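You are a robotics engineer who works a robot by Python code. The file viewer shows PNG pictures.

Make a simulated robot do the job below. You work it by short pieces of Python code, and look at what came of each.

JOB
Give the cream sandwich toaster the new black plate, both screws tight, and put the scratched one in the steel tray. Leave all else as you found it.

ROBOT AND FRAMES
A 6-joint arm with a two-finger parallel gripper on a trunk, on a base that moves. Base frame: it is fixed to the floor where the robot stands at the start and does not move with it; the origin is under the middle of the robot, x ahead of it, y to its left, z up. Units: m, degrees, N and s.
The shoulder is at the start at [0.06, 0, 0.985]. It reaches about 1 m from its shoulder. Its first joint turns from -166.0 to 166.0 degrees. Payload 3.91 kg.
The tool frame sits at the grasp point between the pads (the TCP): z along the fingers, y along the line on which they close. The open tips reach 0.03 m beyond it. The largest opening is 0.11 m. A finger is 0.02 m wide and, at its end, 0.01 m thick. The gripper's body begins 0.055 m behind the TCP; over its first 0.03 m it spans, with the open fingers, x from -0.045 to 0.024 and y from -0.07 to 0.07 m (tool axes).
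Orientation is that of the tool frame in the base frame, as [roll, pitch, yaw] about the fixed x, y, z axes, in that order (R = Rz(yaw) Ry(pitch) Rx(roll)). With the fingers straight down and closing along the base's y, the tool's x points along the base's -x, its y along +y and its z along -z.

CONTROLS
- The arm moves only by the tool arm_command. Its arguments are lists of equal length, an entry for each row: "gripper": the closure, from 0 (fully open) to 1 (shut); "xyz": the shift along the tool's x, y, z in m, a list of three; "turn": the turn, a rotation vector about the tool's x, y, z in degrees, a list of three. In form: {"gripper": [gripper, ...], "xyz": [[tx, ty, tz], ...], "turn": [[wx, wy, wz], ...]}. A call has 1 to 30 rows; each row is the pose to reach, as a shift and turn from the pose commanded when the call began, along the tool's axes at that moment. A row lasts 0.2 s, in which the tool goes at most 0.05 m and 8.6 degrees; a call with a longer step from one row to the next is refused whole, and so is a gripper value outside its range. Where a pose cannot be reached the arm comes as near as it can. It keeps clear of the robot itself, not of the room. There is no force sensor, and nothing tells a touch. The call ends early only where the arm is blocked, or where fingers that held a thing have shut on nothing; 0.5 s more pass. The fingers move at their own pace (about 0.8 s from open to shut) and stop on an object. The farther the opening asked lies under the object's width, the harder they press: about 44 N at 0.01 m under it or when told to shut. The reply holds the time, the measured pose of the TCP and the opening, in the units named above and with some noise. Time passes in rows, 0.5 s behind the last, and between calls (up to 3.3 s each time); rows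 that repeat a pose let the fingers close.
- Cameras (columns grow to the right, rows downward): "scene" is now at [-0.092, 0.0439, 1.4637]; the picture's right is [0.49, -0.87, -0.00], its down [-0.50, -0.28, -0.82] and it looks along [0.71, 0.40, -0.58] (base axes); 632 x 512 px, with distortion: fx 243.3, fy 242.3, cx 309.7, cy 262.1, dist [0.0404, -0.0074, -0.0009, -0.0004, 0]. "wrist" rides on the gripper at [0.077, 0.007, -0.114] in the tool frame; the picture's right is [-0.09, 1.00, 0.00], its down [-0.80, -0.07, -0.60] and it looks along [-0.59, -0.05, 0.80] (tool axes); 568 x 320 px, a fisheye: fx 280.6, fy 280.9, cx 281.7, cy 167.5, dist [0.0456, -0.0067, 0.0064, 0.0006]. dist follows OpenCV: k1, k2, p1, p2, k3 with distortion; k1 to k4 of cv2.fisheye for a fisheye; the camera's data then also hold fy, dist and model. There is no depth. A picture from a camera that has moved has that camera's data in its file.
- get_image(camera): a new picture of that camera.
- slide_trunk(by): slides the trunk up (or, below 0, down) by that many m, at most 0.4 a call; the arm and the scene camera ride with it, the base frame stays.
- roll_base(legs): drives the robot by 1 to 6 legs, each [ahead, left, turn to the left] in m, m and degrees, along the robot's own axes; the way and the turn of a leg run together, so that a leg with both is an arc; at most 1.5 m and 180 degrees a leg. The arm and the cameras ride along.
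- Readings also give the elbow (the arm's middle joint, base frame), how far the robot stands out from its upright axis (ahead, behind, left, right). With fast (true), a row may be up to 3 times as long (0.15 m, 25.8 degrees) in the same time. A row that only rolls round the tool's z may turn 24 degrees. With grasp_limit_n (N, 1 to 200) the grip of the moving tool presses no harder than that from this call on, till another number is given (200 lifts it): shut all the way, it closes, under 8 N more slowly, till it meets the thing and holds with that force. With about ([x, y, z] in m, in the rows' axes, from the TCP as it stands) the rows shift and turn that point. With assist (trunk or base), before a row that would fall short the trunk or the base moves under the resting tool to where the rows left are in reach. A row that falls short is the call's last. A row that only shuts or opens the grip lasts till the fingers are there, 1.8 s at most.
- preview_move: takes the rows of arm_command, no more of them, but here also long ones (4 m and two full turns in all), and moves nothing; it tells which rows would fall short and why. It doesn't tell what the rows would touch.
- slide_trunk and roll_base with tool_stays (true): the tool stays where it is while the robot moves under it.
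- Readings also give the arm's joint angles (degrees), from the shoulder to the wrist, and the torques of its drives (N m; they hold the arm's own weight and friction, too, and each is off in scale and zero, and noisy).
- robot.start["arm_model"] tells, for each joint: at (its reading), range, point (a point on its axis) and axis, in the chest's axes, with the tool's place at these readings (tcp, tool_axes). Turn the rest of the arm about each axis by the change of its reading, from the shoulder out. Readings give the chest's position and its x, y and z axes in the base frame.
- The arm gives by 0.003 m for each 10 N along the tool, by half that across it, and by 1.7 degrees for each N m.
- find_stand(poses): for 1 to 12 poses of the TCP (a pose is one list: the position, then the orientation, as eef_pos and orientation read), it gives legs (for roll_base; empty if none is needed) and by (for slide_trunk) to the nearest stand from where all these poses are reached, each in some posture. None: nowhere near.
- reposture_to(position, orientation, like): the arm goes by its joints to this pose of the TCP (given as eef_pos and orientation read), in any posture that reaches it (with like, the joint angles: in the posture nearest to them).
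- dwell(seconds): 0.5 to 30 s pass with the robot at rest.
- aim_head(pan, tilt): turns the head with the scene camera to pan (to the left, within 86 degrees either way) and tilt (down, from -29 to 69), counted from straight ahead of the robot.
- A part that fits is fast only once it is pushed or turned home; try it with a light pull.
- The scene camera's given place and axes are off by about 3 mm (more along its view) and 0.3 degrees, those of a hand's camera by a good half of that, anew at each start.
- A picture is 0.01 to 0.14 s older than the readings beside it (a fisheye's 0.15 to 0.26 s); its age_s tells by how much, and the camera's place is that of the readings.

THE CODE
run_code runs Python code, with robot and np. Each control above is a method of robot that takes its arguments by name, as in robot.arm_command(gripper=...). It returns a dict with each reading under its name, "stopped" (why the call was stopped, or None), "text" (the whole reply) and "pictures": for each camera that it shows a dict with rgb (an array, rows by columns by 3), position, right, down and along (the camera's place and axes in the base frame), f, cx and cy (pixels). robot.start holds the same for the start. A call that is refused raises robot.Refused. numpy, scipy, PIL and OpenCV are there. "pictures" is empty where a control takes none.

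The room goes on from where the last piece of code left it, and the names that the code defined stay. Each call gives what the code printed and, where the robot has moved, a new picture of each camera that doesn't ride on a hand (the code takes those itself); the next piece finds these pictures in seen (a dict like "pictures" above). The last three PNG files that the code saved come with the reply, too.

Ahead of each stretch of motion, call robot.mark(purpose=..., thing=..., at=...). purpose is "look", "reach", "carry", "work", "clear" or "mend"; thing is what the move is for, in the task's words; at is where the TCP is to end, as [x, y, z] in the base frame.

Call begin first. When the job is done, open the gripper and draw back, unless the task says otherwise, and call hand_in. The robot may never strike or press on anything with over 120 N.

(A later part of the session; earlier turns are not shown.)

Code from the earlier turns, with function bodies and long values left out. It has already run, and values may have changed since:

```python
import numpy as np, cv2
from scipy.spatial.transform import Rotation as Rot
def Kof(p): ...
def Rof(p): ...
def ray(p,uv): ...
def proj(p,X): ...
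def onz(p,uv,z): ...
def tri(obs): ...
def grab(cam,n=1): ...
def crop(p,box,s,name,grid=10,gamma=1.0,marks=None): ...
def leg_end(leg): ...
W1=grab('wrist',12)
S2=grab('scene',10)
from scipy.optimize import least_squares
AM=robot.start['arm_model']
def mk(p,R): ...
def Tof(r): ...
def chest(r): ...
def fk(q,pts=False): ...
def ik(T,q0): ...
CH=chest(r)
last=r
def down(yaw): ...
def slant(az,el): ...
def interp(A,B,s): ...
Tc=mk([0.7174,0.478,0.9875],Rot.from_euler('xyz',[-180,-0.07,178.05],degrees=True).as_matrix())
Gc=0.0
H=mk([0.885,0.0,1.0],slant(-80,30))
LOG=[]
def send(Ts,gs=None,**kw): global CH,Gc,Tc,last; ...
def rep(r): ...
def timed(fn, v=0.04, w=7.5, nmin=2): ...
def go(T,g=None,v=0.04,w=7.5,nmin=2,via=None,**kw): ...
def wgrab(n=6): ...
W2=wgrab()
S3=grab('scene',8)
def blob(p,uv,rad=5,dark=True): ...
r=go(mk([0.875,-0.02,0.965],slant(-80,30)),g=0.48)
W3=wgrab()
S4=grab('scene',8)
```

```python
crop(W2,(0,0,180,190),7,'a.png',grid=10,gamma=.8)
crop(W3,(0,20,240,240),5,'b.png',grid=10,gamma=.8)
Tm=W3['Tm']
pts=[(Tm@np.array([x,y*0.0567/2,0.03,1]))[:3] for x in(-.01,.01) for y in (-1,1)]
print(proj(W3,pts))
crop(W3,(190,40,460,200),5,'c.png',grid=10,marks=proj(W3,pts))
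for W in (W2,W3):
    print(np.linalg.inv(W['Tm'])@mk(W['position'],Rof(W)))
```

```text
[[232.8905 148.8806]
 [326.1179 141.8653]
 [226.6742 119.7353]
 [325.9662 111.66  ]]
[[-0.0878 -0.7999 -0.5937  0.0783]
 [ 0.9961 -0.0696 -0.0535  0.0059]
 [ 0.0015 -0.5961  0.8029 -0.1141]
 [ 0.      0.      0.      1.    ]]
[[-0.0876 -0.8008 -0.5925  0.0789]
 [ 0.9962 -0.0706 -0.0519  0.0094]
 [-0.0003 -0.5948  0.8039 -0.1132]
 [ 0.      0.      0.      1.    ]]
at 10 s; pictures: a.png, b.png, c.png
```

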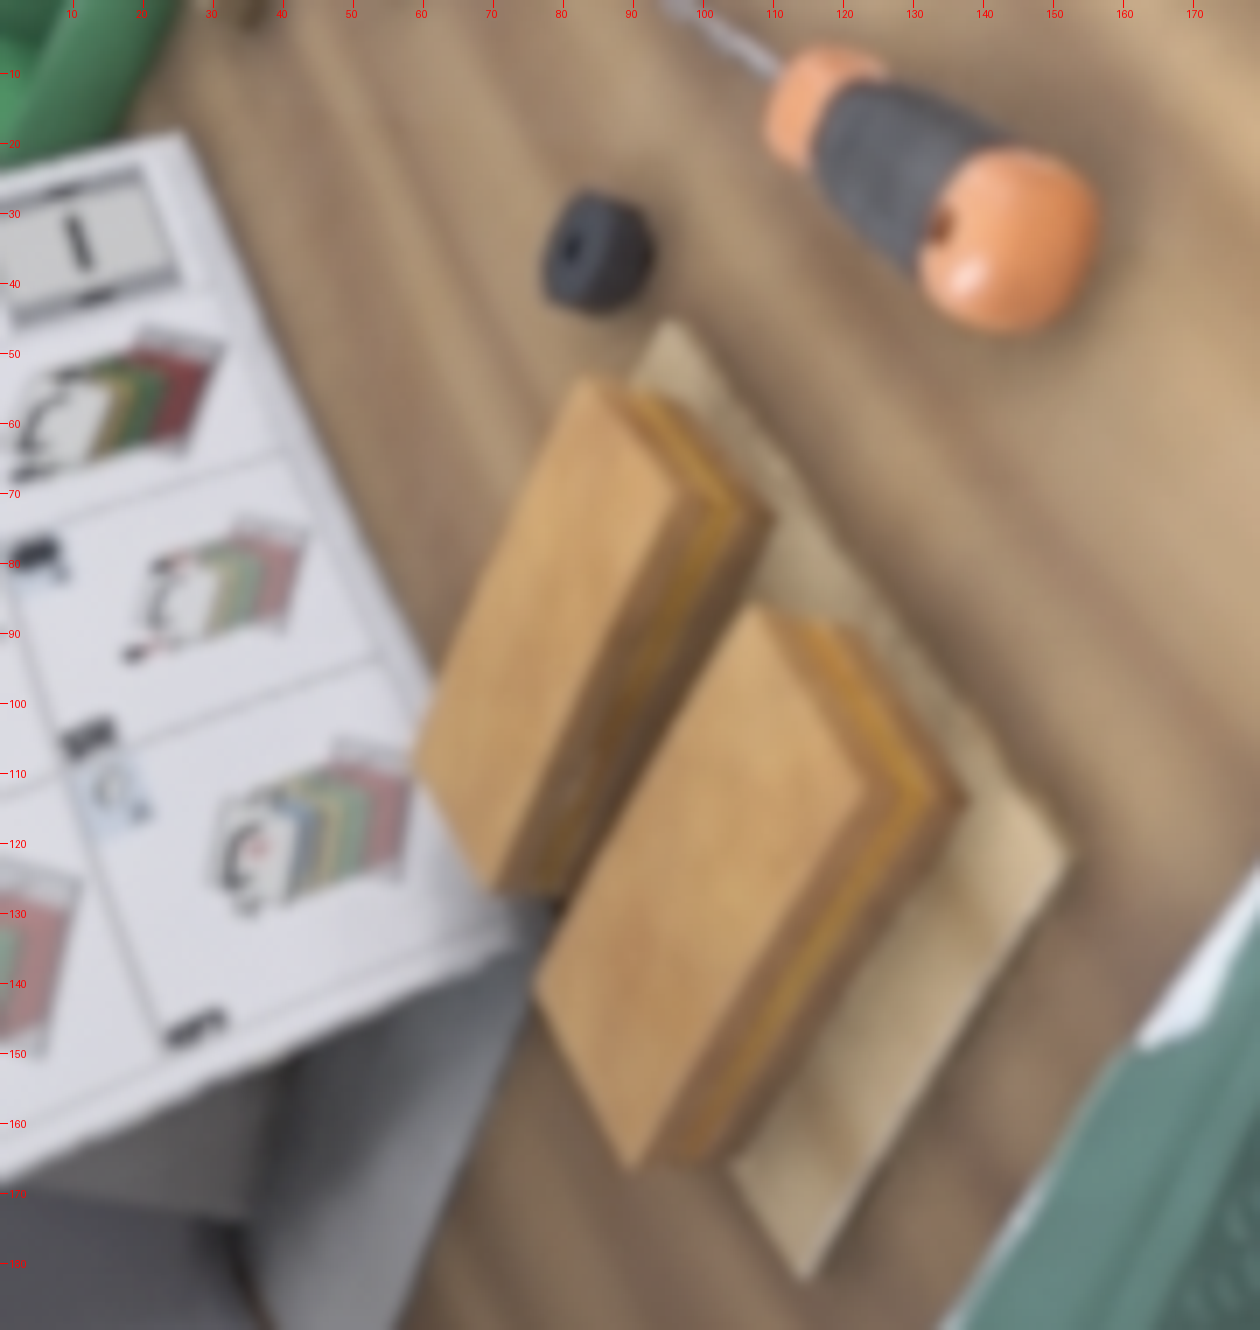

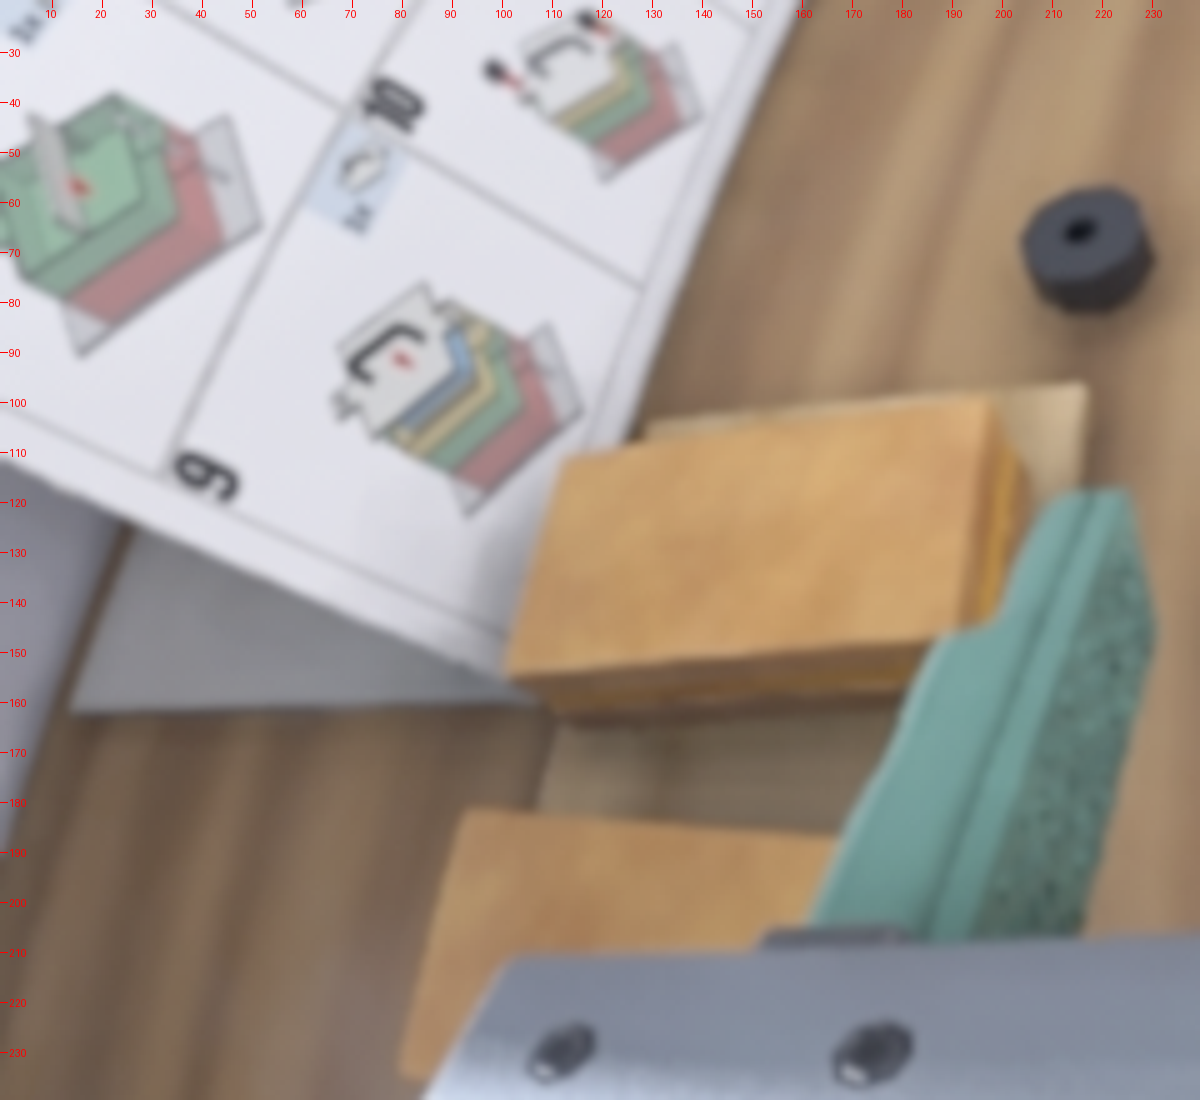

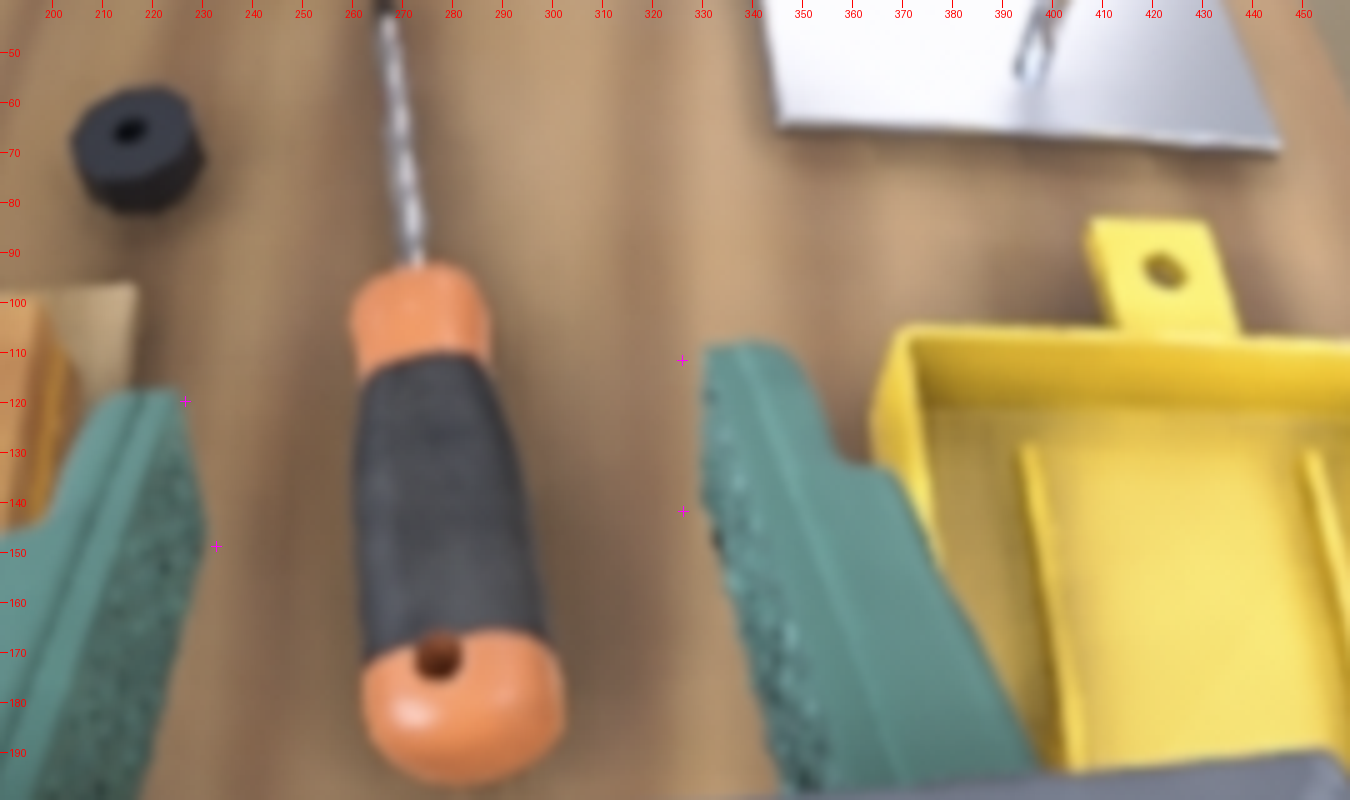

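```python
M=np.array([[-0.0877,-0.8004,-0.5930],[0.9961,-0.0702,-0.0525],[0.0003,-0.5953,0.8035]]);u,s,vt=np.linalg.svd(M)
X0=mk([0.077,0.007,-0.114],u@vt)
def d6(x): return mk(np.array(x[:3])*1e-3,Rot.from_rotvec(x[3:6],degrees=True).as_matrix())
def camT(p): return mk(p['position'],Rof(p))
def toolT(p):
    T=camT(p)@np.linalg.inv(X0)
    return interp(T,p['Tm'],0.35) if 'Tm' in p else T
def withT(p,T,fs=1.0):
    q=dict(p);q['position']=T[:3,3];q['right'],q['down'],q['along']=T[:3,:3].T;q['f']=p['f']*fs;q['fy']=p['fy']*fs;return q
def fproj(p,T,X,fs=1.0):
    c=(np.atleast_2d(X)-T[:3,3])@T[:3,:3];k=p['dist']
    if p['model']=='fisheye':
        r=np.hypot(c[:,0],c[:,1]);th=np.arctan2(r,c[:,2]);td=th*(1+k[0]*th**2+k[1]*th**4+k[2]*th**6+k[3]*th**8);x=c[:,0]*td/r;y=c[:,1]*td/r
    else:
        a=c[:,0]/c[:,2];b=c[:,1]/c[:,2];r2=a*a+b*b;m=1+k[0]*r2+k[1]*r2*r2;x=a*m+2*k[2]*a*b+k[3]*(r2+2*a*a);y=b*m+k[2]*(r2+2*b*b)+2*k[3]*a*b
    return np.c_[p['f']*fs*x+p['cx'],p['fy']*fs*y+p['cy']]
V={'W1':W1,'W2':W2,'W3':W3,'S2':S2}
OB={'holeR':{'W1':blob(W1,(129,27)),'W2':blob(W2,(538,166)),'S2':(234,299)},
'holeL':{'W1':blob(W1,(157.6,15)),'W2':blob(W2,(554,188.5)),'S2':(224.2,302.3)},
'lugL':{'W1':(124.7,86.7),'W2':(476.7,176.3),'S2':(243,286.3)},
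'lugLf':{'W1':(126,70.7),'W2':(492.3,171.8)},'lugLb':{'W1':(138.3,94),'W2':(474.5,194)},
'lugR':{'W2':(297.3,31.3),'W1':(15.5,149.5)},
'pFL':{'W1':(84.5,44.3),'W2':(503.7,120)},'pBR':{'W1':(41.5,181),'W2':(271.5,80),'S2':(292.5,254.7)},
'bFR':{'W1':(108.7,16.7),'W2':(539,142)},'bBR':{'W1':(122,49.5),'W2':(519,167)},'bBL':{'W1':(179,26),'W2':(551.5,211)},
'nut':{'W2':(81.5,35),'W3':(215.5,65.7)},'hang':{'W2':(133.6,32.2),'W3':(277,170.7)},
'paper':{'W2':(95.5,44.5),'W3':(217,96),'S2':(339.5,219.8)},
'c10':{'W2':(18.8,93),'W3':(98.4,33.7)},'c9':{'W2':(36.5,120.7),'W3':(80.3,91.3)},'cline':{'W2':(54,94),'W3':(128.3,77)},
't1':{'W2':(83,53),'W3':(197.3,99.3)},'t2':{'W2':(58,108.5),'W3':(112,111.3)},'t3':{'W2':(69.5,127.5),'W3':(100.3,155)},'t4':{'W2':(75.5,140.3),'W3':(92.5,181)},
'ylug':{'W3':(422.3,93.8),'S2':(364.8,244.3)},'g1':{'W3':(345.5,64.7),'S2':(365,234.7)},'g2':{'W3':(446,69.5),'S2':(384,251.3)},
'tip':{'W3':(266,37.8),'S2':(362.7,221.7)},
'scR':{'W1':(227.5,156.6),'S2':(203.5,269.8)},'scL':{'W1':(487.5,108.8),'S2':(118.3,293.7)},
'deckFR':{'W1':(177,71.3),'S2':(213.3,286.7)},'deckFL':{'W1':(506.5,15.5),'S2':(110,317.5)},'lidL':{'W1':(507.5,271.5),'S2':(105.7,245.7)}}
FING=[(0.0567,{(1,-1):(224.7,116.8),(-1,-1):(230.7,146),(1,1):(330.3,108.7),(-1,1):(329.3,139)}),(0.1102,{(1,-1):(181.5,122.8),(-1,-1):(189.7,149.5)}),(0.0883,{(1,1):(357.3,106.7)})]
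def BA(V,OB,fsig=1e-4,verbose=True,extra=None):
    global XW,PT,CV,TV,FS
    vn=list(V);pn=list(OB)
    P0=np.array([PT[n] if ('PT' in globals() and n in PT) else tri([(V[v],uv) for v,uv in OB[n].items()])[0] for n in pn])
    T0={v:(toolT(V[v]) if v[0]=='W' else camT(V[v])) for v in vn}
    ix={v:[i for i,n in enumerate(pn) if v in OB[n]] for v in vn};UV={v:np.array([OB[pn[i]][v] for i in ix[v]],float).reshape(-1,2) for v in vn}
    def unpack(x):
        X=X0@d6(x[:6]);fs=1+x[6]*.01;fg=x[7:10];e=x[10:10+6*len(vn)].reshape(-1,6);P=P0+x[10+6*len(vn):].reshape(-1,3)*1e-3
        return X,fs,fg,e,P
    def f(x,det=False):
        X,fs,fg,e,P=unpack(x);R=[x[:3]/2.0,x[3:6]/.2,[x[6]*.01/fsig],fg/[1.,1.,2.]];D={}
        for k,v in enumerate(vn):
            if v[0]=='W': T=T0[v]@d6(e[k])@X;R.append(e[k]/[.7,.7,.7,.07,.07,.07]);res=fproj(V[v],T,P[ix[v]],fs)-UV[v]
            else: T=T0[v]@d6(e[k]);R.append(e[k]/[3,3,5,.3,.3,.3]);res=fproj(V[v],T,P[ix[v]])-UV[v]
            R.append(res.ravel()/.45);D[v]=res
        for gap,c in FING:
            Q=np.array([[sx*(.01+fg[0]*1e-3),sy*(gap/2+fg[2]*1e-3),.03+fg[1]*1e-3] for sx,sy in c]);res=fproj(W1,X,Q,fs)-np.array(list(c.values()));R.append(res.ravel()/.7);D[gap]=res
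        if extra: R.append(extra(dict(zip(pn,P))))
        return D if det else np.concatenate(R)
    s=least_squares(f,np.zeros(10+6*len(vn)+3*len(pn)),x_scale=1.0)
    XW,FS,fg,e,P=unpack(s.x);sd=np.sqrt(np.diag(np.linalg.pinv(s.jac.T@s.jac)))
    PT=dict(zip(pn,P));TV={v:T0[v]@d6(e[k]) for k,v in enumerate(vn)}
    CV={v:(withT(V[v],TV[v]@XW,FS) if v[0]=='W' else withT(V[v],TV[v])) for v in vn}
    print('chi2',round(2*s.cost,1),'dof',len(s.fun)-len(s.x),'mount',s.x[:7].round(2),'sd',sd[:7].round(2),'fing',fg.round(2))
    if verbose:
        D=f(s.x,True)
        for k,v in enumerate(vn):
            if len(ix[v]): j=np.abs(D[v]).max(1).argmax();print(v,e[k].round(2),'rms',np.sqrt((D[v]**2).mean()).round(2),'worst',pn[ix[v][j]],D[v][j].round(1))
        for n,p,q in zip(pn,P,sd[10+6*len(vn):].reshape(-1,3)):
            if verbose is True or n in verbose: print(n,p,q.round(1))
BA(V,OB,fsig=.02,verbose=False)
BA(V,OB)
```

```text
chi2 30.3 dof 54 mount [ 1.55 -0.94  1.21 -0.02  0.11 -0.14  0.08] sd [0.46 0.67 1.5  0.16 0.15 0.11 0.46] fing [-0.18  0.2   1.37]
chi2 30.3 dof 54 mount [ 1.51 -0.92  1.31 -0.01  0.13 -0.15  0.  ] sd [0.4  0.66 1.4  0.15 0.12 0.11 0.01] fing [-0.18  0.19  1.38]
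W1 [-0.64  0.48  0.06 -0.01 -0.02 -0.01] rms 0.14 worst lugLb [0.3 0.3]
W2 [ 0.45  0.42  0.21  0.02  0.01 -0.04] rms 0.15 worst lugLb [ 0.2 -0.4]
W3 [ 0.14  0.08  0.03 -0.    0.01  0.  ] rms 0.08 worst paper [ 0.2 -0.1]
S2 [ 3.36 -0.98  4.57 -0.09  0.39  0.23] rms 0.23 worst deckFR [ 0.3 -0.6]
holeR [0.6481 0.355  0.8685] [0.8 0.8 1.9]
holeL [0.6448 0.3846 0.8686] [0.9 0.8 1.9]
lugL [0.703  0.3244 0.8573] [0.8 0.8 1.9]
lugLf [0.6875 0.3317 0.8568] [0.8 0.8 1.9]
lugLb [0.7141 0.3367 0.8567] [0.8 0.8 1.9]
lugR [0.7453 0.102  0.8568] [0.7 1.5 2.3]
pFL [0.65   0.2996 0.8633] [0.8 0.9 1.9]
pBR [0.7984 0.1262 0.863 ] [0.8 1.3 2.2]
bFR [0.6335 0.3381 0.8678] [0.9 0.8 1.9]
bBR [0.6656 0.342  0.8681] [0.8 0.8 1.9]
bBL [0.6587 0.4011 0.8685] [0.9 0.8 2. ]
nut [ 0.9715 -0.1727  0.8692] [2.  3.7 3.6]
hang [ 0.8832 -0.0483  0.8841] [0.8 1.6 2.3]
paper [ 0.9633 -0.1384  0.8583] [1.5 2.5 2.8]
c10 [ 1.1254 -0.1938  0.9156] [4.4 4.4 3.2]
c9 [ 1.1101 -0.1106  0.9056] [3.1 2.5 2.7]
cline [ 1.0947 -0.166   0.861 ] [3.5 3.6 3.6]
t1 [ 0.9683 -0.1114  0.8882] [1.7 2.5 2.9]
t2 [ 1.0671 -0.0964  0.8869] [2.5 2.3 2.8]
t3 [ 1.0569 -0.0451  0.8883] [2.1 1.7 2.4]
t4 [ 1.0546 -0.018   0.8889] [1.9 1.5 2.3]
ylug [ 0.7514 -0.1482  0.8762] [1.2 2.2 2.4]
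g1 [ 0.8284 -0.194   0.8577] [1.  2.9 2.9]
g2 [ 0.7058 -0.2065  0.8593] [1.5 2.4 2.4]
tip [ 0.9267 -0.2379  0.8533] [1.5 4.  3.5]
scR [0.7635 0.428  0.9113] [1.9 1.  3. ]
scL [0.7397 0.6549 0.9097] [2.1 2.6 3.5]
deckFR [0.6883 0.4037 0.9032] [1.  1.  2.5]
deckFL [0.6598 0.6606 0.9055] [1.2 2.  2.7]
lidL [0.85   0.664  1.0026] [4.6 3.5 2.9]
at 10 s; pictures: none, as the robot has not moved
```

```python
c2,c3,cs=CV['W2'],CV['W3'],CV['S2']
def plane(c,a,b):
    n=np.cross(ray(c,a),ray(c,b));n/=np.linalg.norm(n);return n,n@c['position']
def onplane(c,uv,pl):
    d=ray(c,uv);return c['position']+d*(pl[1]-pl[0]@c['position'])/(pl[0]@d)
pl=plane(c3,(266,40),(282.3,181));print(pl)
for uv in [(95,0),(103,5),(110,9.6),(118.5,15.3),(143.7,34)]: print('W2',uv,onplane(c2,uv,pl))
for uv in [(362,221.8),(354,223.8),(348,226.3),(343.2,227.7),(327.9,232.8)]: print('S2',uv,onplane(cs,uv,pl))
print('W1',onplane(CV['W1'],(9,223.5),pl))
crop(W2,(85,0,165,55),16,'a.png',grid=5)
crop(W3,(250,28,285,70),22,'b.png',grid=5)
```

```text
(array([0.9711, 0.237 , 0.0298]), np.float64(0.8692443016295388))
W2 (95, 0) [ 0.9169 -0.1983  0.8702]
W2 (103, 5) [ 0.9122 -0.1786  0.8637]
W2 (110, 9.6) [ 0.9074 -0.1584  0.8605]
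W2 (118.5, 15.3) [ 0.9015 -0.1338  0.8578]
W2 (143.7, 34) [ 0.8808 -0.05    0.8667]
S2 (362, 221.8) [ 0.9259 -0.2333  0.8531]
S2 (354, 223.8) [ 0.9144 -0.1868  0.8597]
S2 (348, 226.3) [ 0.9064 -0.1541  0.8589]
S2 (343.2, 227.7) [ 0.8999 -0.128   0.8616]
S2 (327.9, 232.8) [ 0.8805 -0.049   0.8663]
W1 [ 0.8818 -0.0542  0.866 ]
at 10 s; pictures: a.png, b.png
```

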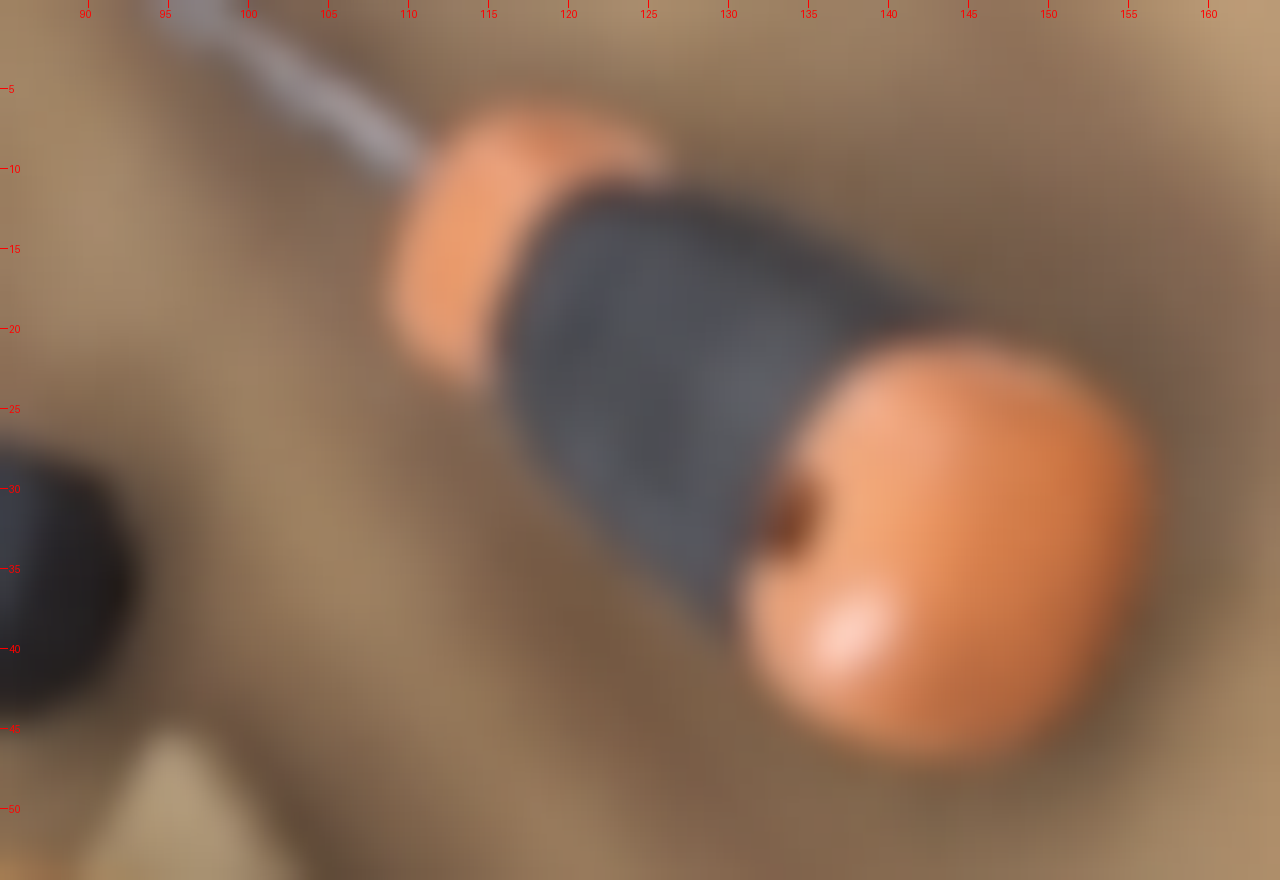

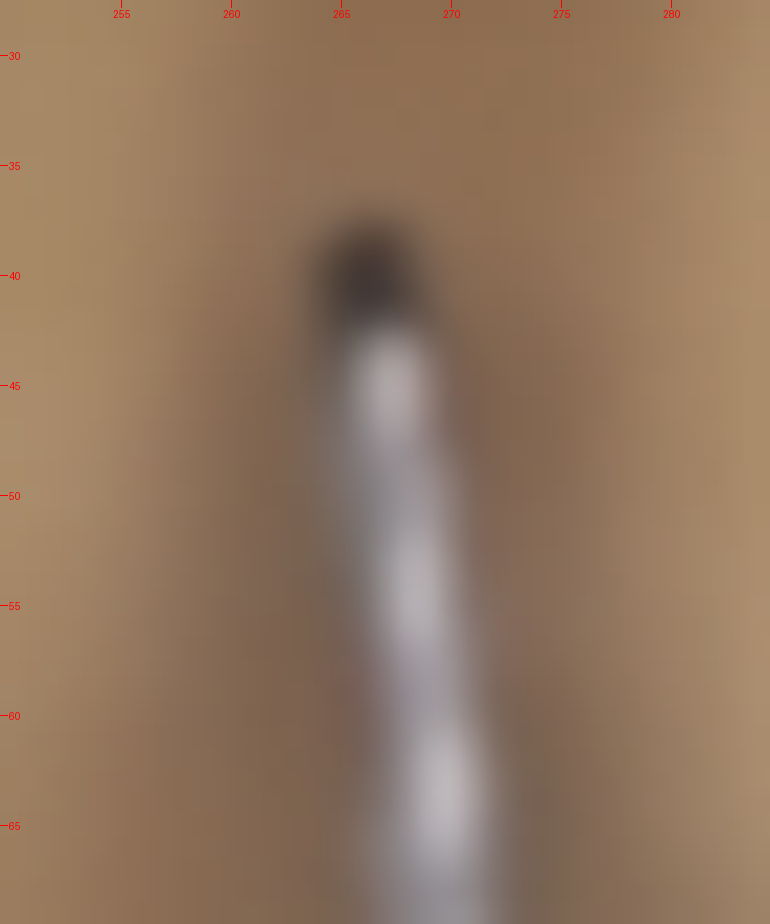

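```python
A0=np.array([0.8806,-0.0495,0.8668]);A1=np.array([0.9259,-0.2333,0.8545]);ax=(A1-A0)/np.linalg.norm(A1-A0)
def near_axis(c,uv,A0,ax):
    d=ray(c,uv);o=c['position'];M=np.array([ax,-d]).T;st=np.linalg.lstsq(M,o-A0,rcond=None)[0];return st[0],np.linalg.norm(A0+ax*st[0]-o-d*st[1])
for uv in [(283,196.5),(262,180),(302.5,181),(262.5,168),(299,164),(260,140),(295,138),(261.5,116),(287,111),(259.5,104),(287.5,103),(266.5,42.5),(266,37.7)]:
    print(uv,np.round(near_axis(c3,uv,A0,ax),4))
print('dish far right top',tri([(c3,(369.5,105)),(cs,(352.5,237))]))
print('dish near left top',tri([(c3,(510,238)),(cs,(339,263))]))
print('dish far left',onz(cs,(323.7,245),0.886))
print('toast',onz(c2,(124,112),0.886),onz(c2,(107,85),0.886),'paper',onz(c2,(153,122),.855))
print('tray',onz(cs,[(294,234.5),(282,218),(214.5,234),(221.5,255.5)],0.873),onz(c2,(187,118),.873))
crop(S2,(270,210,380,275),12,'a.png',grid=5)
```

```text
(283, 196.5) [-0.0173  0.0009]
(262, 180) [-0.0008  0.0171]
(302.5, 181) [-0.006   0.0169]
(262.5, 168) [0.0107 0.0159]
(299, 164) [0.0104 0.0161]
(260, 140) [0.0399 0.0161]
(295, 138) [0.0376 0.0161]
(261.5, 116) [0.0678 0.0129]
(287, 111) [0.0704 0.0125]
(259.5, 104) [0.0834 0.0139]
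(287.5, 103) [0.0804 0.0141]
(266.5, 42.5) [0.1835 0.0003]
(266, 37.7) [0.1936 0.0004]
dish far right top (array([ 0.8075, -0.1241,  0.8778]), [array([-0.1,  0.8]), array([ 0.2, -0.1])])
dish near left top (array([ 0.6797, -0.0071,  0.8823]), [array([-0.1,  0.4]), array([ 0.1, -0. ])])
dish far left [0.7871 0.0078 0.886 ]
toast [0.9529 0.0268 0.886 ] [ 0.9565 -0.0268  0.886 ] paper [0.9442 0.0491 0.855 ]
tray [[0.9058 0.0892 0.873 ]
 [1.0426 0.1036 0.873 ]
 [1.0124 0.3904 0.873 ]
 [0.8657 0.3747 0.873 ]] [0.8929 0.0928 0.873 ]
at 10 s; pictures: a.png
```

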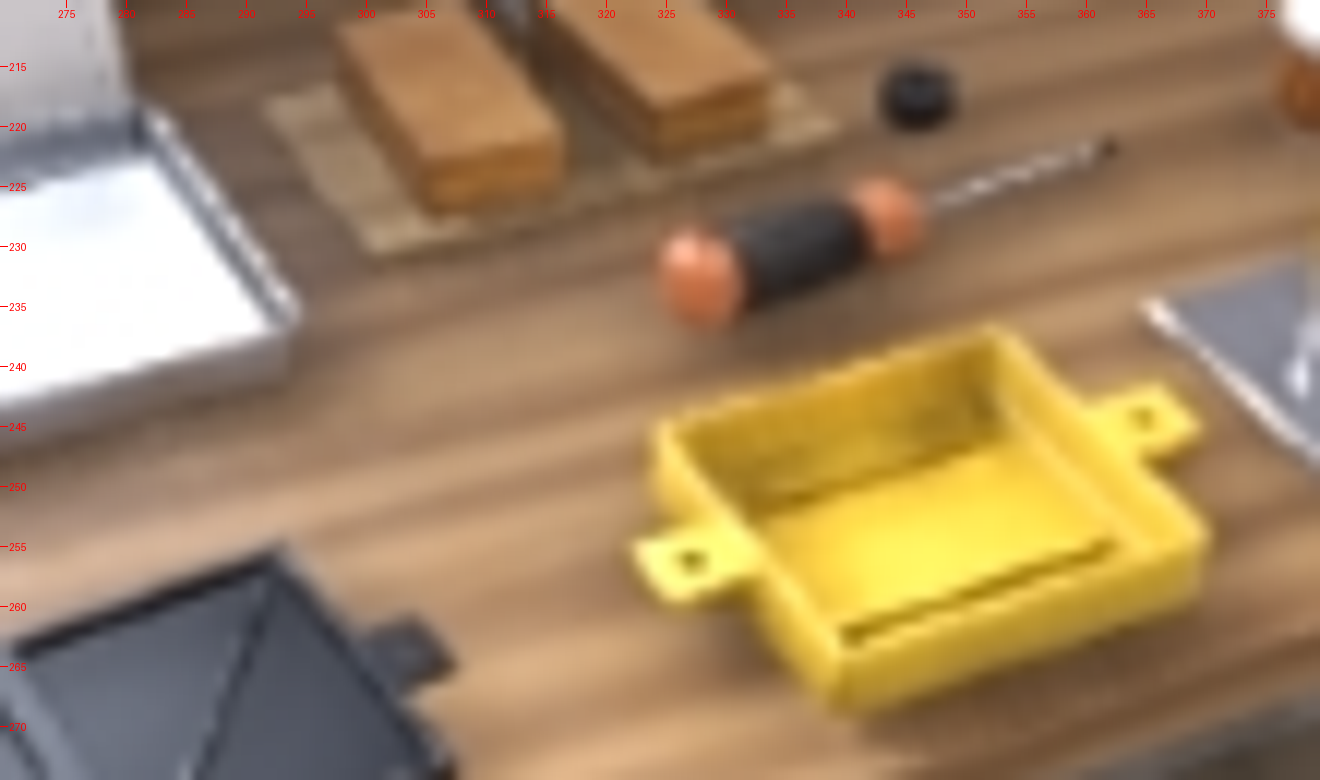

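```python
ct=withT(W3,XW)
for uv in [(485,237),(77,258),(455,190),(102,211)]: print(onplane(ct,uv,(np.array([1.,0,0]),0.024)))
r=go(mk([0.878,-0.034,0.905],slant(-76.2,25)),v=0.025)
W4=wgrab();crop(W4,(0,0,568,320),2,'a.png',grid=50)
crop(W4,(0,0,330,220),4,'b.png',grid=10)
S5=grab('scene',8);crop(S5,(270,190,380,275),11,'c.png',grid=5)
```

```text
[ 0.024   0.0553 -0.076 ]
[ 0.024  -0.053  -0.0766]
[ 0.024   0.055  -0.0577]
[ 0.024  -0.0538 -0.0577]
t 11.8 pos [0.8767, -0.0346, 0.9078] err mm [-1.3 -0.6  2.8] deg [ 0.11 -0.02 -0.11] gap 0.0567 
   q [26.8, 58.8, 0.0, 78.5, -96.8, 48.7, -48.0] tau [-0.21, -39.97, 2.49, -4.27, -0.48, 0.63, -0.05] chest z 0.985
at 12 s; pictures: scene, a.png, b.png, c.png
```

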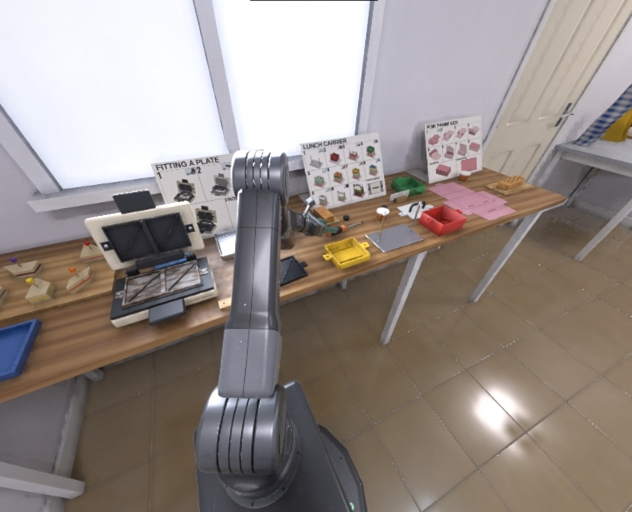

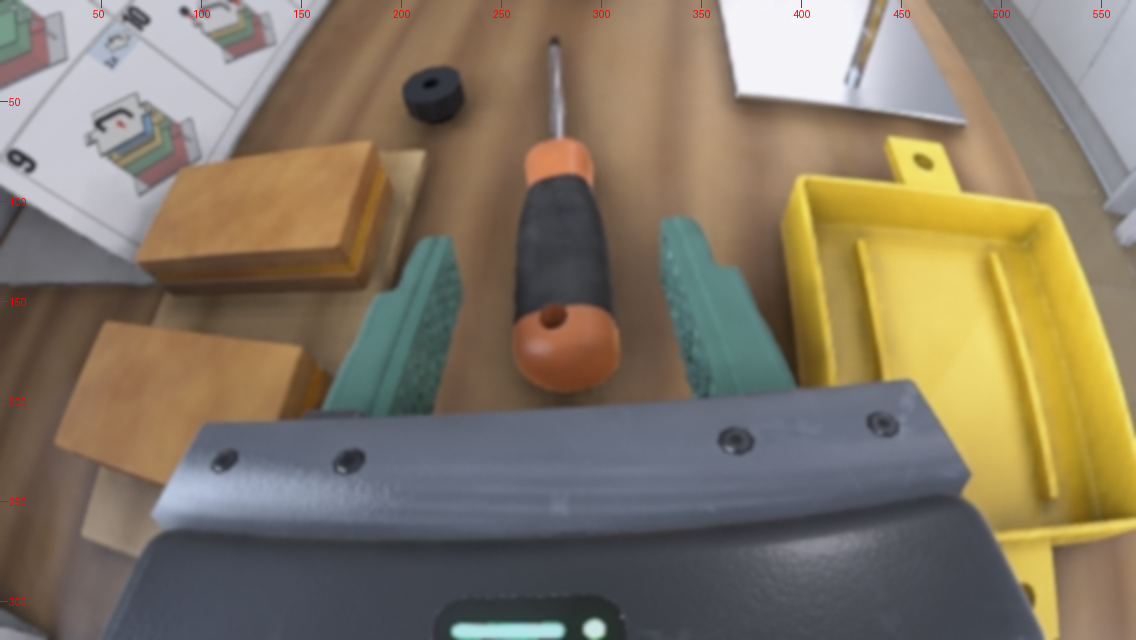

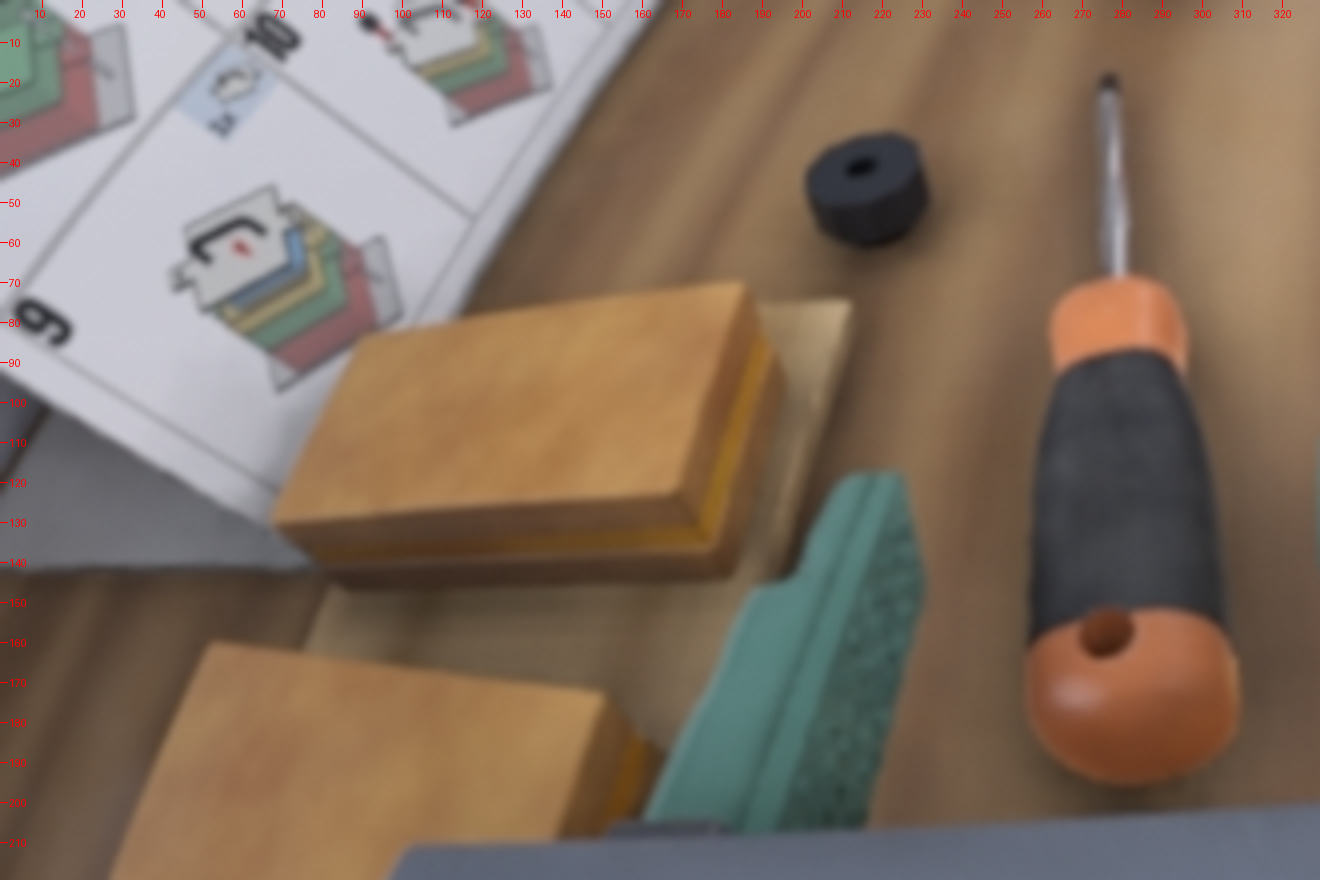

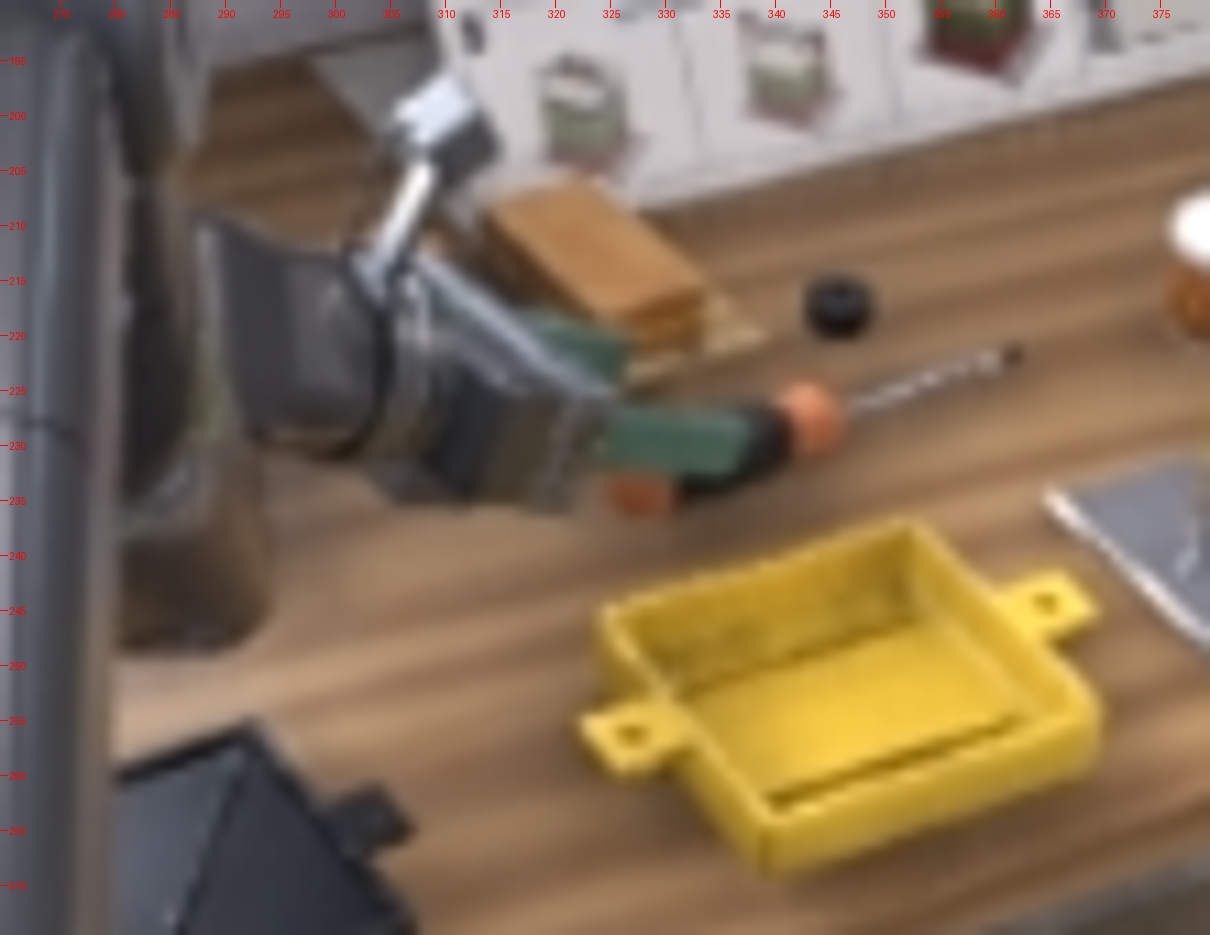

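```python
def fkall(q):
    T=np.eye(4);out=[]
    for i in range(7):
        a=np.array(AM['axis'][i]);p=np.array(AM['point'][i]);out.append(((CH@T@np.r_[p,1])[:3],(CH@T)[:3,:3]@a))
        if np.linalg.norm(a)<.5: continue
        R=Rot.from_rotvec(a/np.linalg.norm(a)*np.radians(q[i]-AM['at'][i])).as_matrix();T=T@mk(p-R@p,R)
    return out
J=fkall(last['joint angles']);p6,a6=J[5];print(p6,a6,J[4])
def circ(c,a,r,n=24):
    e1=np.cross(a,[0.1,0.2,1]);e1/=np.linalg.norm(e1);e2=np.cross(a,e1);t=np.linspace(0,2*np.pi,n,endpoint=False)
    return c+r*(np.outer(np.cos(t),e1)+np.outer(np.sin(t),e2))
crop(S5,(260,190,340,265),13,'a.png',grid=5,gamma=.55,marks=proj(cs,np.r_[circ(p6+a6*.11,a6,.04),[p6+a6*s for s in np.arange(-.04,.12,.02)]]))
crop(S5,(260,190,340,265),13,'b.png',grid=5,gamma=.55)
crop(S3,(190,150,290,255),10,'c.png',grid=5,gamma=.6)
```

```text
[0.831  0.1468 0.9953] [-0.7248  0.1486 -0.6727] (array([0.6287, 0.215 , 1.1316]), array([ 0.6337, -0.2393, -0.7356]))
at 12 s; pictures: a.png, b.png, c.png
```

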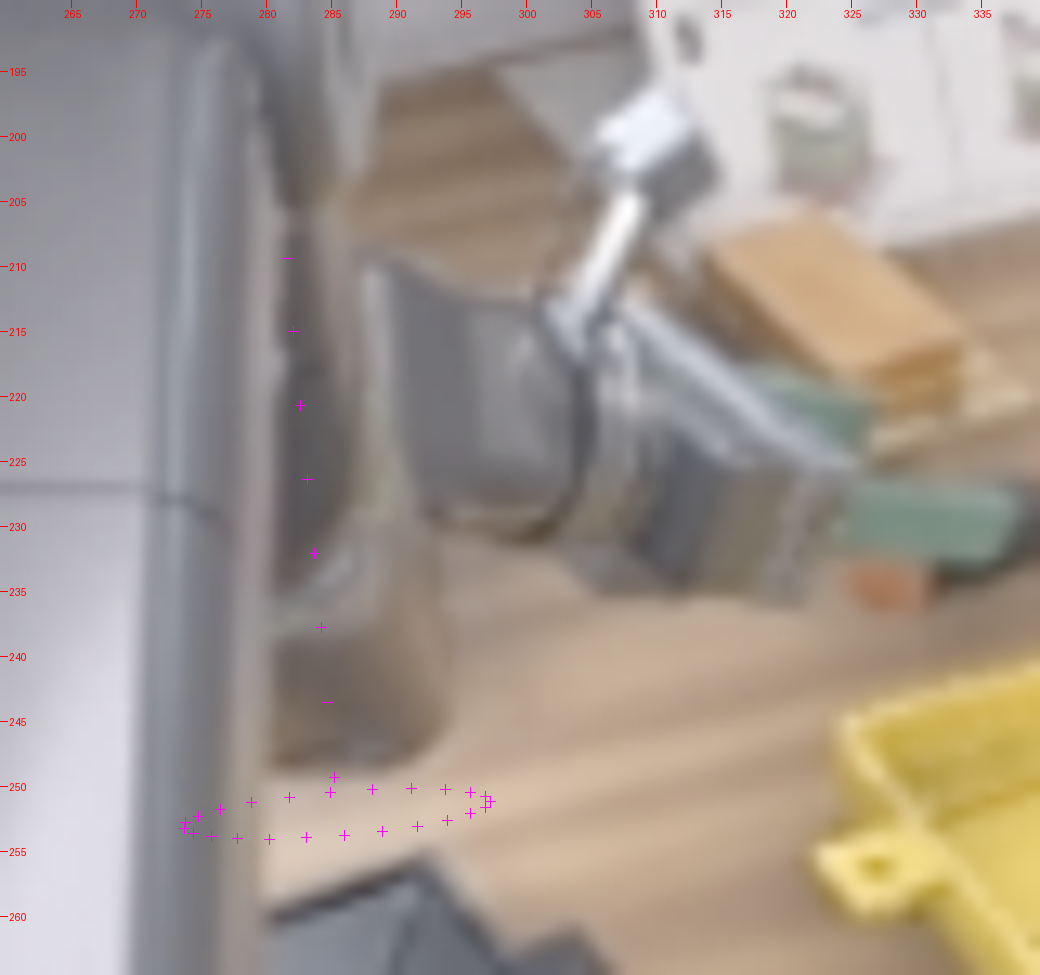

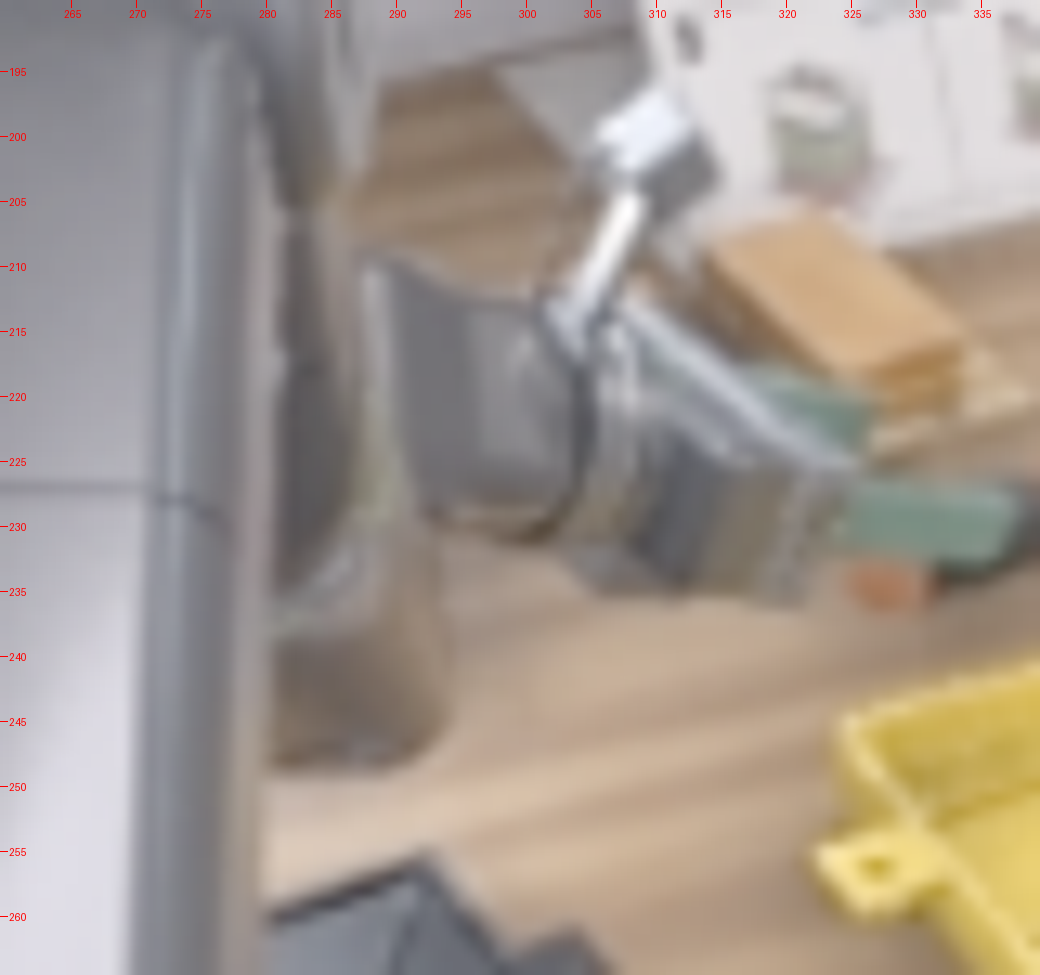

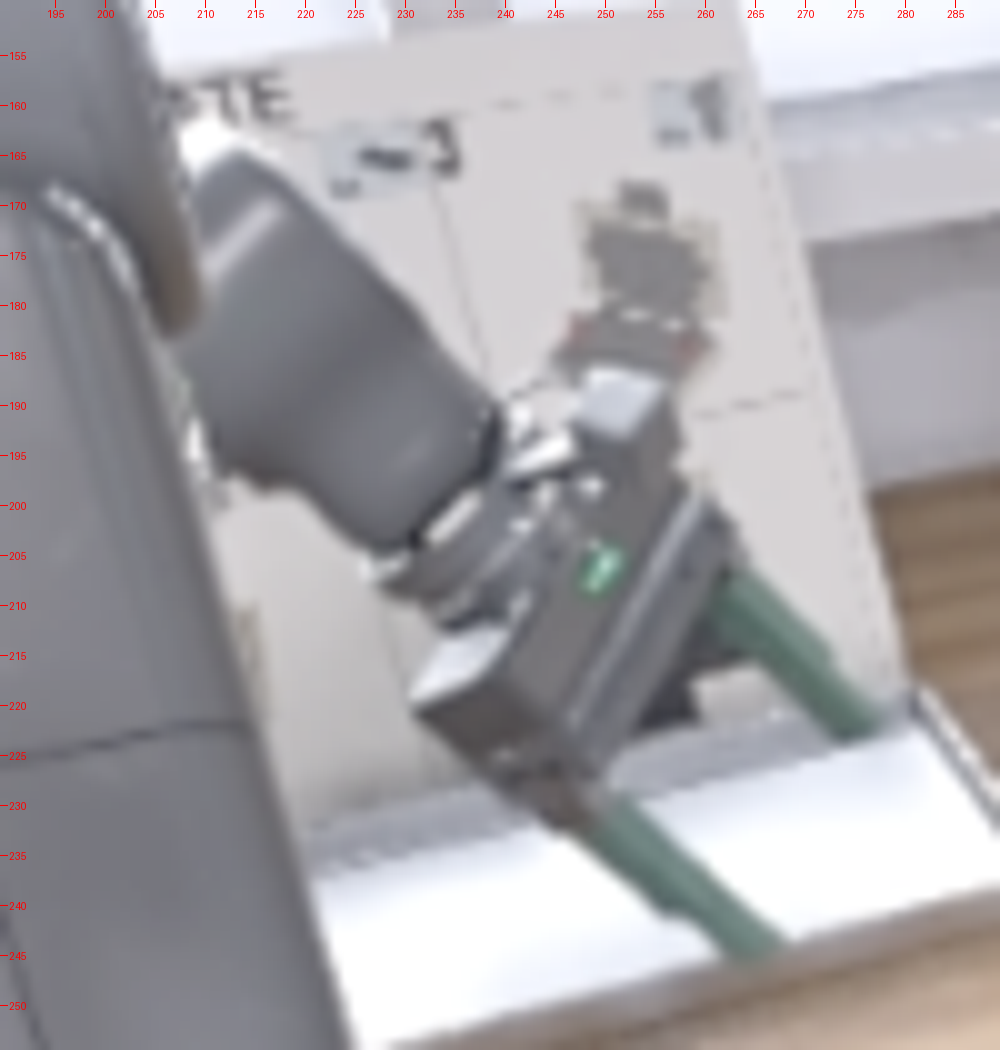

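```python
V['W4']=W4
for n,uv in {'nut':(214.7,41),'hang':(276,157.6),'paper':(212.7,74),'c10':(92,5.3),'c9':(60,61.7),'cline':(117.7,53.7),'t1':(185.7,69.3),'t2':(90,83.5),'t3':(67,131),'t4':(52,159.3),'ylug':blob(W4,(461.5,80.5),8),'g1':(368,48.5),'g2':(483.5,62),'tip':(276.6,17.6)}.items(): OB[n]['W4']=uv
OB['t5']={'W2':(96.5,70),'W4':(168.7,122)};OB['t6']={'W2':(107.3,85),'W4':(151,172.5)};OB['t7']={'W2':(110.5,73.5),'W4':(181.5,143.5)}
OB['t8']={'W2':(89.3,167),'W4':(26.5,222)};OB['paper2']={'W2':(114.3,183),'W4':(40,268.5)}
BA(V,OB,verbose=['paper','paper2','t7','hang','tip','g1','g2','lugL','lugR','holeR','scR','scL','nut'])
def ortho(c,x0,x1,y0,y1,z,res=.001):
    xs=np.arange(x1,x0,-res);ys=np.arange(y1,y0,-res);X,Y=np.meshgrid(xs,ys,indexing='ij')
    uv=fproj(c,camT(c),np.c_[X.ravel(),Y.ravel(),np.full(X.size,z)]).reshape(*X.shape,2).astype(np.float32)
    return cv2.remap(c['rgb'].astype(np.float32),uv[...,0],uv[...,1],cv2.INTER_CUBIC)
def hp(a,s=5):
    g=np.log(a.mean(2).clip(1));return g-cv2.GaussianBlur(g,(0,0),s)
def sweep(a,b,box,zs):
    o=[np.corrcoef(hp(ortho(CV[a],*box,z)).ravel(),hp(ortho(CV[b],*box,z)).ravel())[0,1] for z in zs];print(a,b,zs[np.argmax(o)].round(4),np.max(o).round(2))
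zs=np.arange(.84,.87,.0005)
sweep('W2','W4',(.825,.86,-.11,-.04),zs);sweep('W2','W3',(.825,.86,-.11,-.04),zs);sweep('W1','W2',(.81,.86,.12,.2),zs)
c4=CV['W4'];c3=CV['W3'];c2=CV['W2'];cs=CV['S2']
print(tri([(c2,(143.7,34)),(c3,(282.3,179)),(c4,(282.8,171)),(cs,(327.9,232.8))]))
pl=plane(c4,(276.6,20),(282.8,171))
for uv in [(97,0.5),(103,4.8),(110,9.8),(118.5,15.3),(143.7,34)]: print('W2',uv,onplane(c2,uv,pl))
for uv in [(362,221.8),(354,223.8),(348,226.3),(343.2,227.7),(327.9,232.8)]: print('S2',uv,onplane(cs,uv,pl))
print(TV['W4'][:3,3],Tc[:3,3])
```

```text
chi2 52.9 dof 87 mount [ 1.62 -0.96  1.56 -0.    0.09 -0.13 -0.  ] sd [0.37 0.61 1.37 0.14 0.11 0.1  0.01] fing [-0.19  0.27  1.34]
W1 [-0.67  0.46  0.07 -0.01 -0.02 -0.01] rms 0.14 worst lugLb [0.3 0.3]
W2 [ 0.45  0.55  0.2   0.02  0.04 -0.05] rms 0.22 worst t6 [-0.6  0.3]
W3 [-0.03  0.51 -0.31 -0.01  0.02  0.03] rms 0.18 worst cline [-0.5 -0.1]
S2 [ 3.72 -0.6   5.09 -0.07  0.36  0.22] rms 0.26 worst deckFR [ 0.3 -0.6]
W4 [ 0.24 -0.47  0.4   0.   -0.04  0.  ] rms 0.19 worst t1 [-0.1  0.4]
holeR [0.6481 0.3549 0.8682] [0.8 0.8 1.8]
lugL [0.703  0.3243 0.857 ] [0.8 0.8 1.9]
lugR [0.7452 0.1019 0.8567] [0.7 1.5 2.2]
nut [ 0.9706 -0.1716  0.8702] [1.7 3.  2.7]
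hang [ 0.8826 -0.0478  0.8844] [0.7 1.4 2.1]
paper [ 0.9626 -0.1376  0.8592] [1.4 2.3 2.5]
g1 [ 0.8279 -0.1939  0.857 ] [0.8 2.5 2.3]
g2 [ 0.7054 -0.2059  0.8589] [1.3 2.2 2. ]
tip [ 0.9254 -0.2349  0.8564] [1.2 3.3 2.6]
scR [0.7635 0.428  0.9112] [1.9 1.  2.9]
scL [0.74   0.6551 0.909 ] [2.  2.6 3.4]
t7 [ 0.9593 -0.0605  0.8631] [1.5 1.8 2.5]
paper2 [1.0519 0.0636 0.8595] [1.5 1.  1.9]
W2 W4 0.853 0.08
W2 W3 0.841 0.17
W1 W2 0.852 0.94
(array([ 0.8797, -0.0481,  0.8676]), [array([0.5, 0.1]), array([ 0. , -0.4]), array([ 0.1, -0.1]), array([-0. , -0.1])])
W2 (97, 0.5) [ 0.9172 -0.2023  0.8642]
W2 (103, 4.8) [ 0.9108 -0.1762  0.8657]
W2 (110, 9.8) [ 0.9042 -0.149   0.8667]
W2 (118.5, 15.3) [ 0.9002 -0.131   0.86  ]
W2 (143.7, 34) [ 0.8794 -0.047   0.8695]
S2 (362, 221.8) [ 0.9251 -0.2323  0.8538]
S2 (354, 223.8) [ 0.9135 -0.1858  0.8604]
S2 (348, 226.3) [ 0.9056 -0.1532  0.8595]
S2 (343.2, 227.7) [ 0.8992 -0.1272  0.8622]
S2 (327.9, 232.8) [ 0.8799 -0.0484  0.8668]
[ 0.8767 -0.0351  0.9073] [ 0.878 -0.034  0.905]
at 12 s; pictures: none, as the robot has not moved
```

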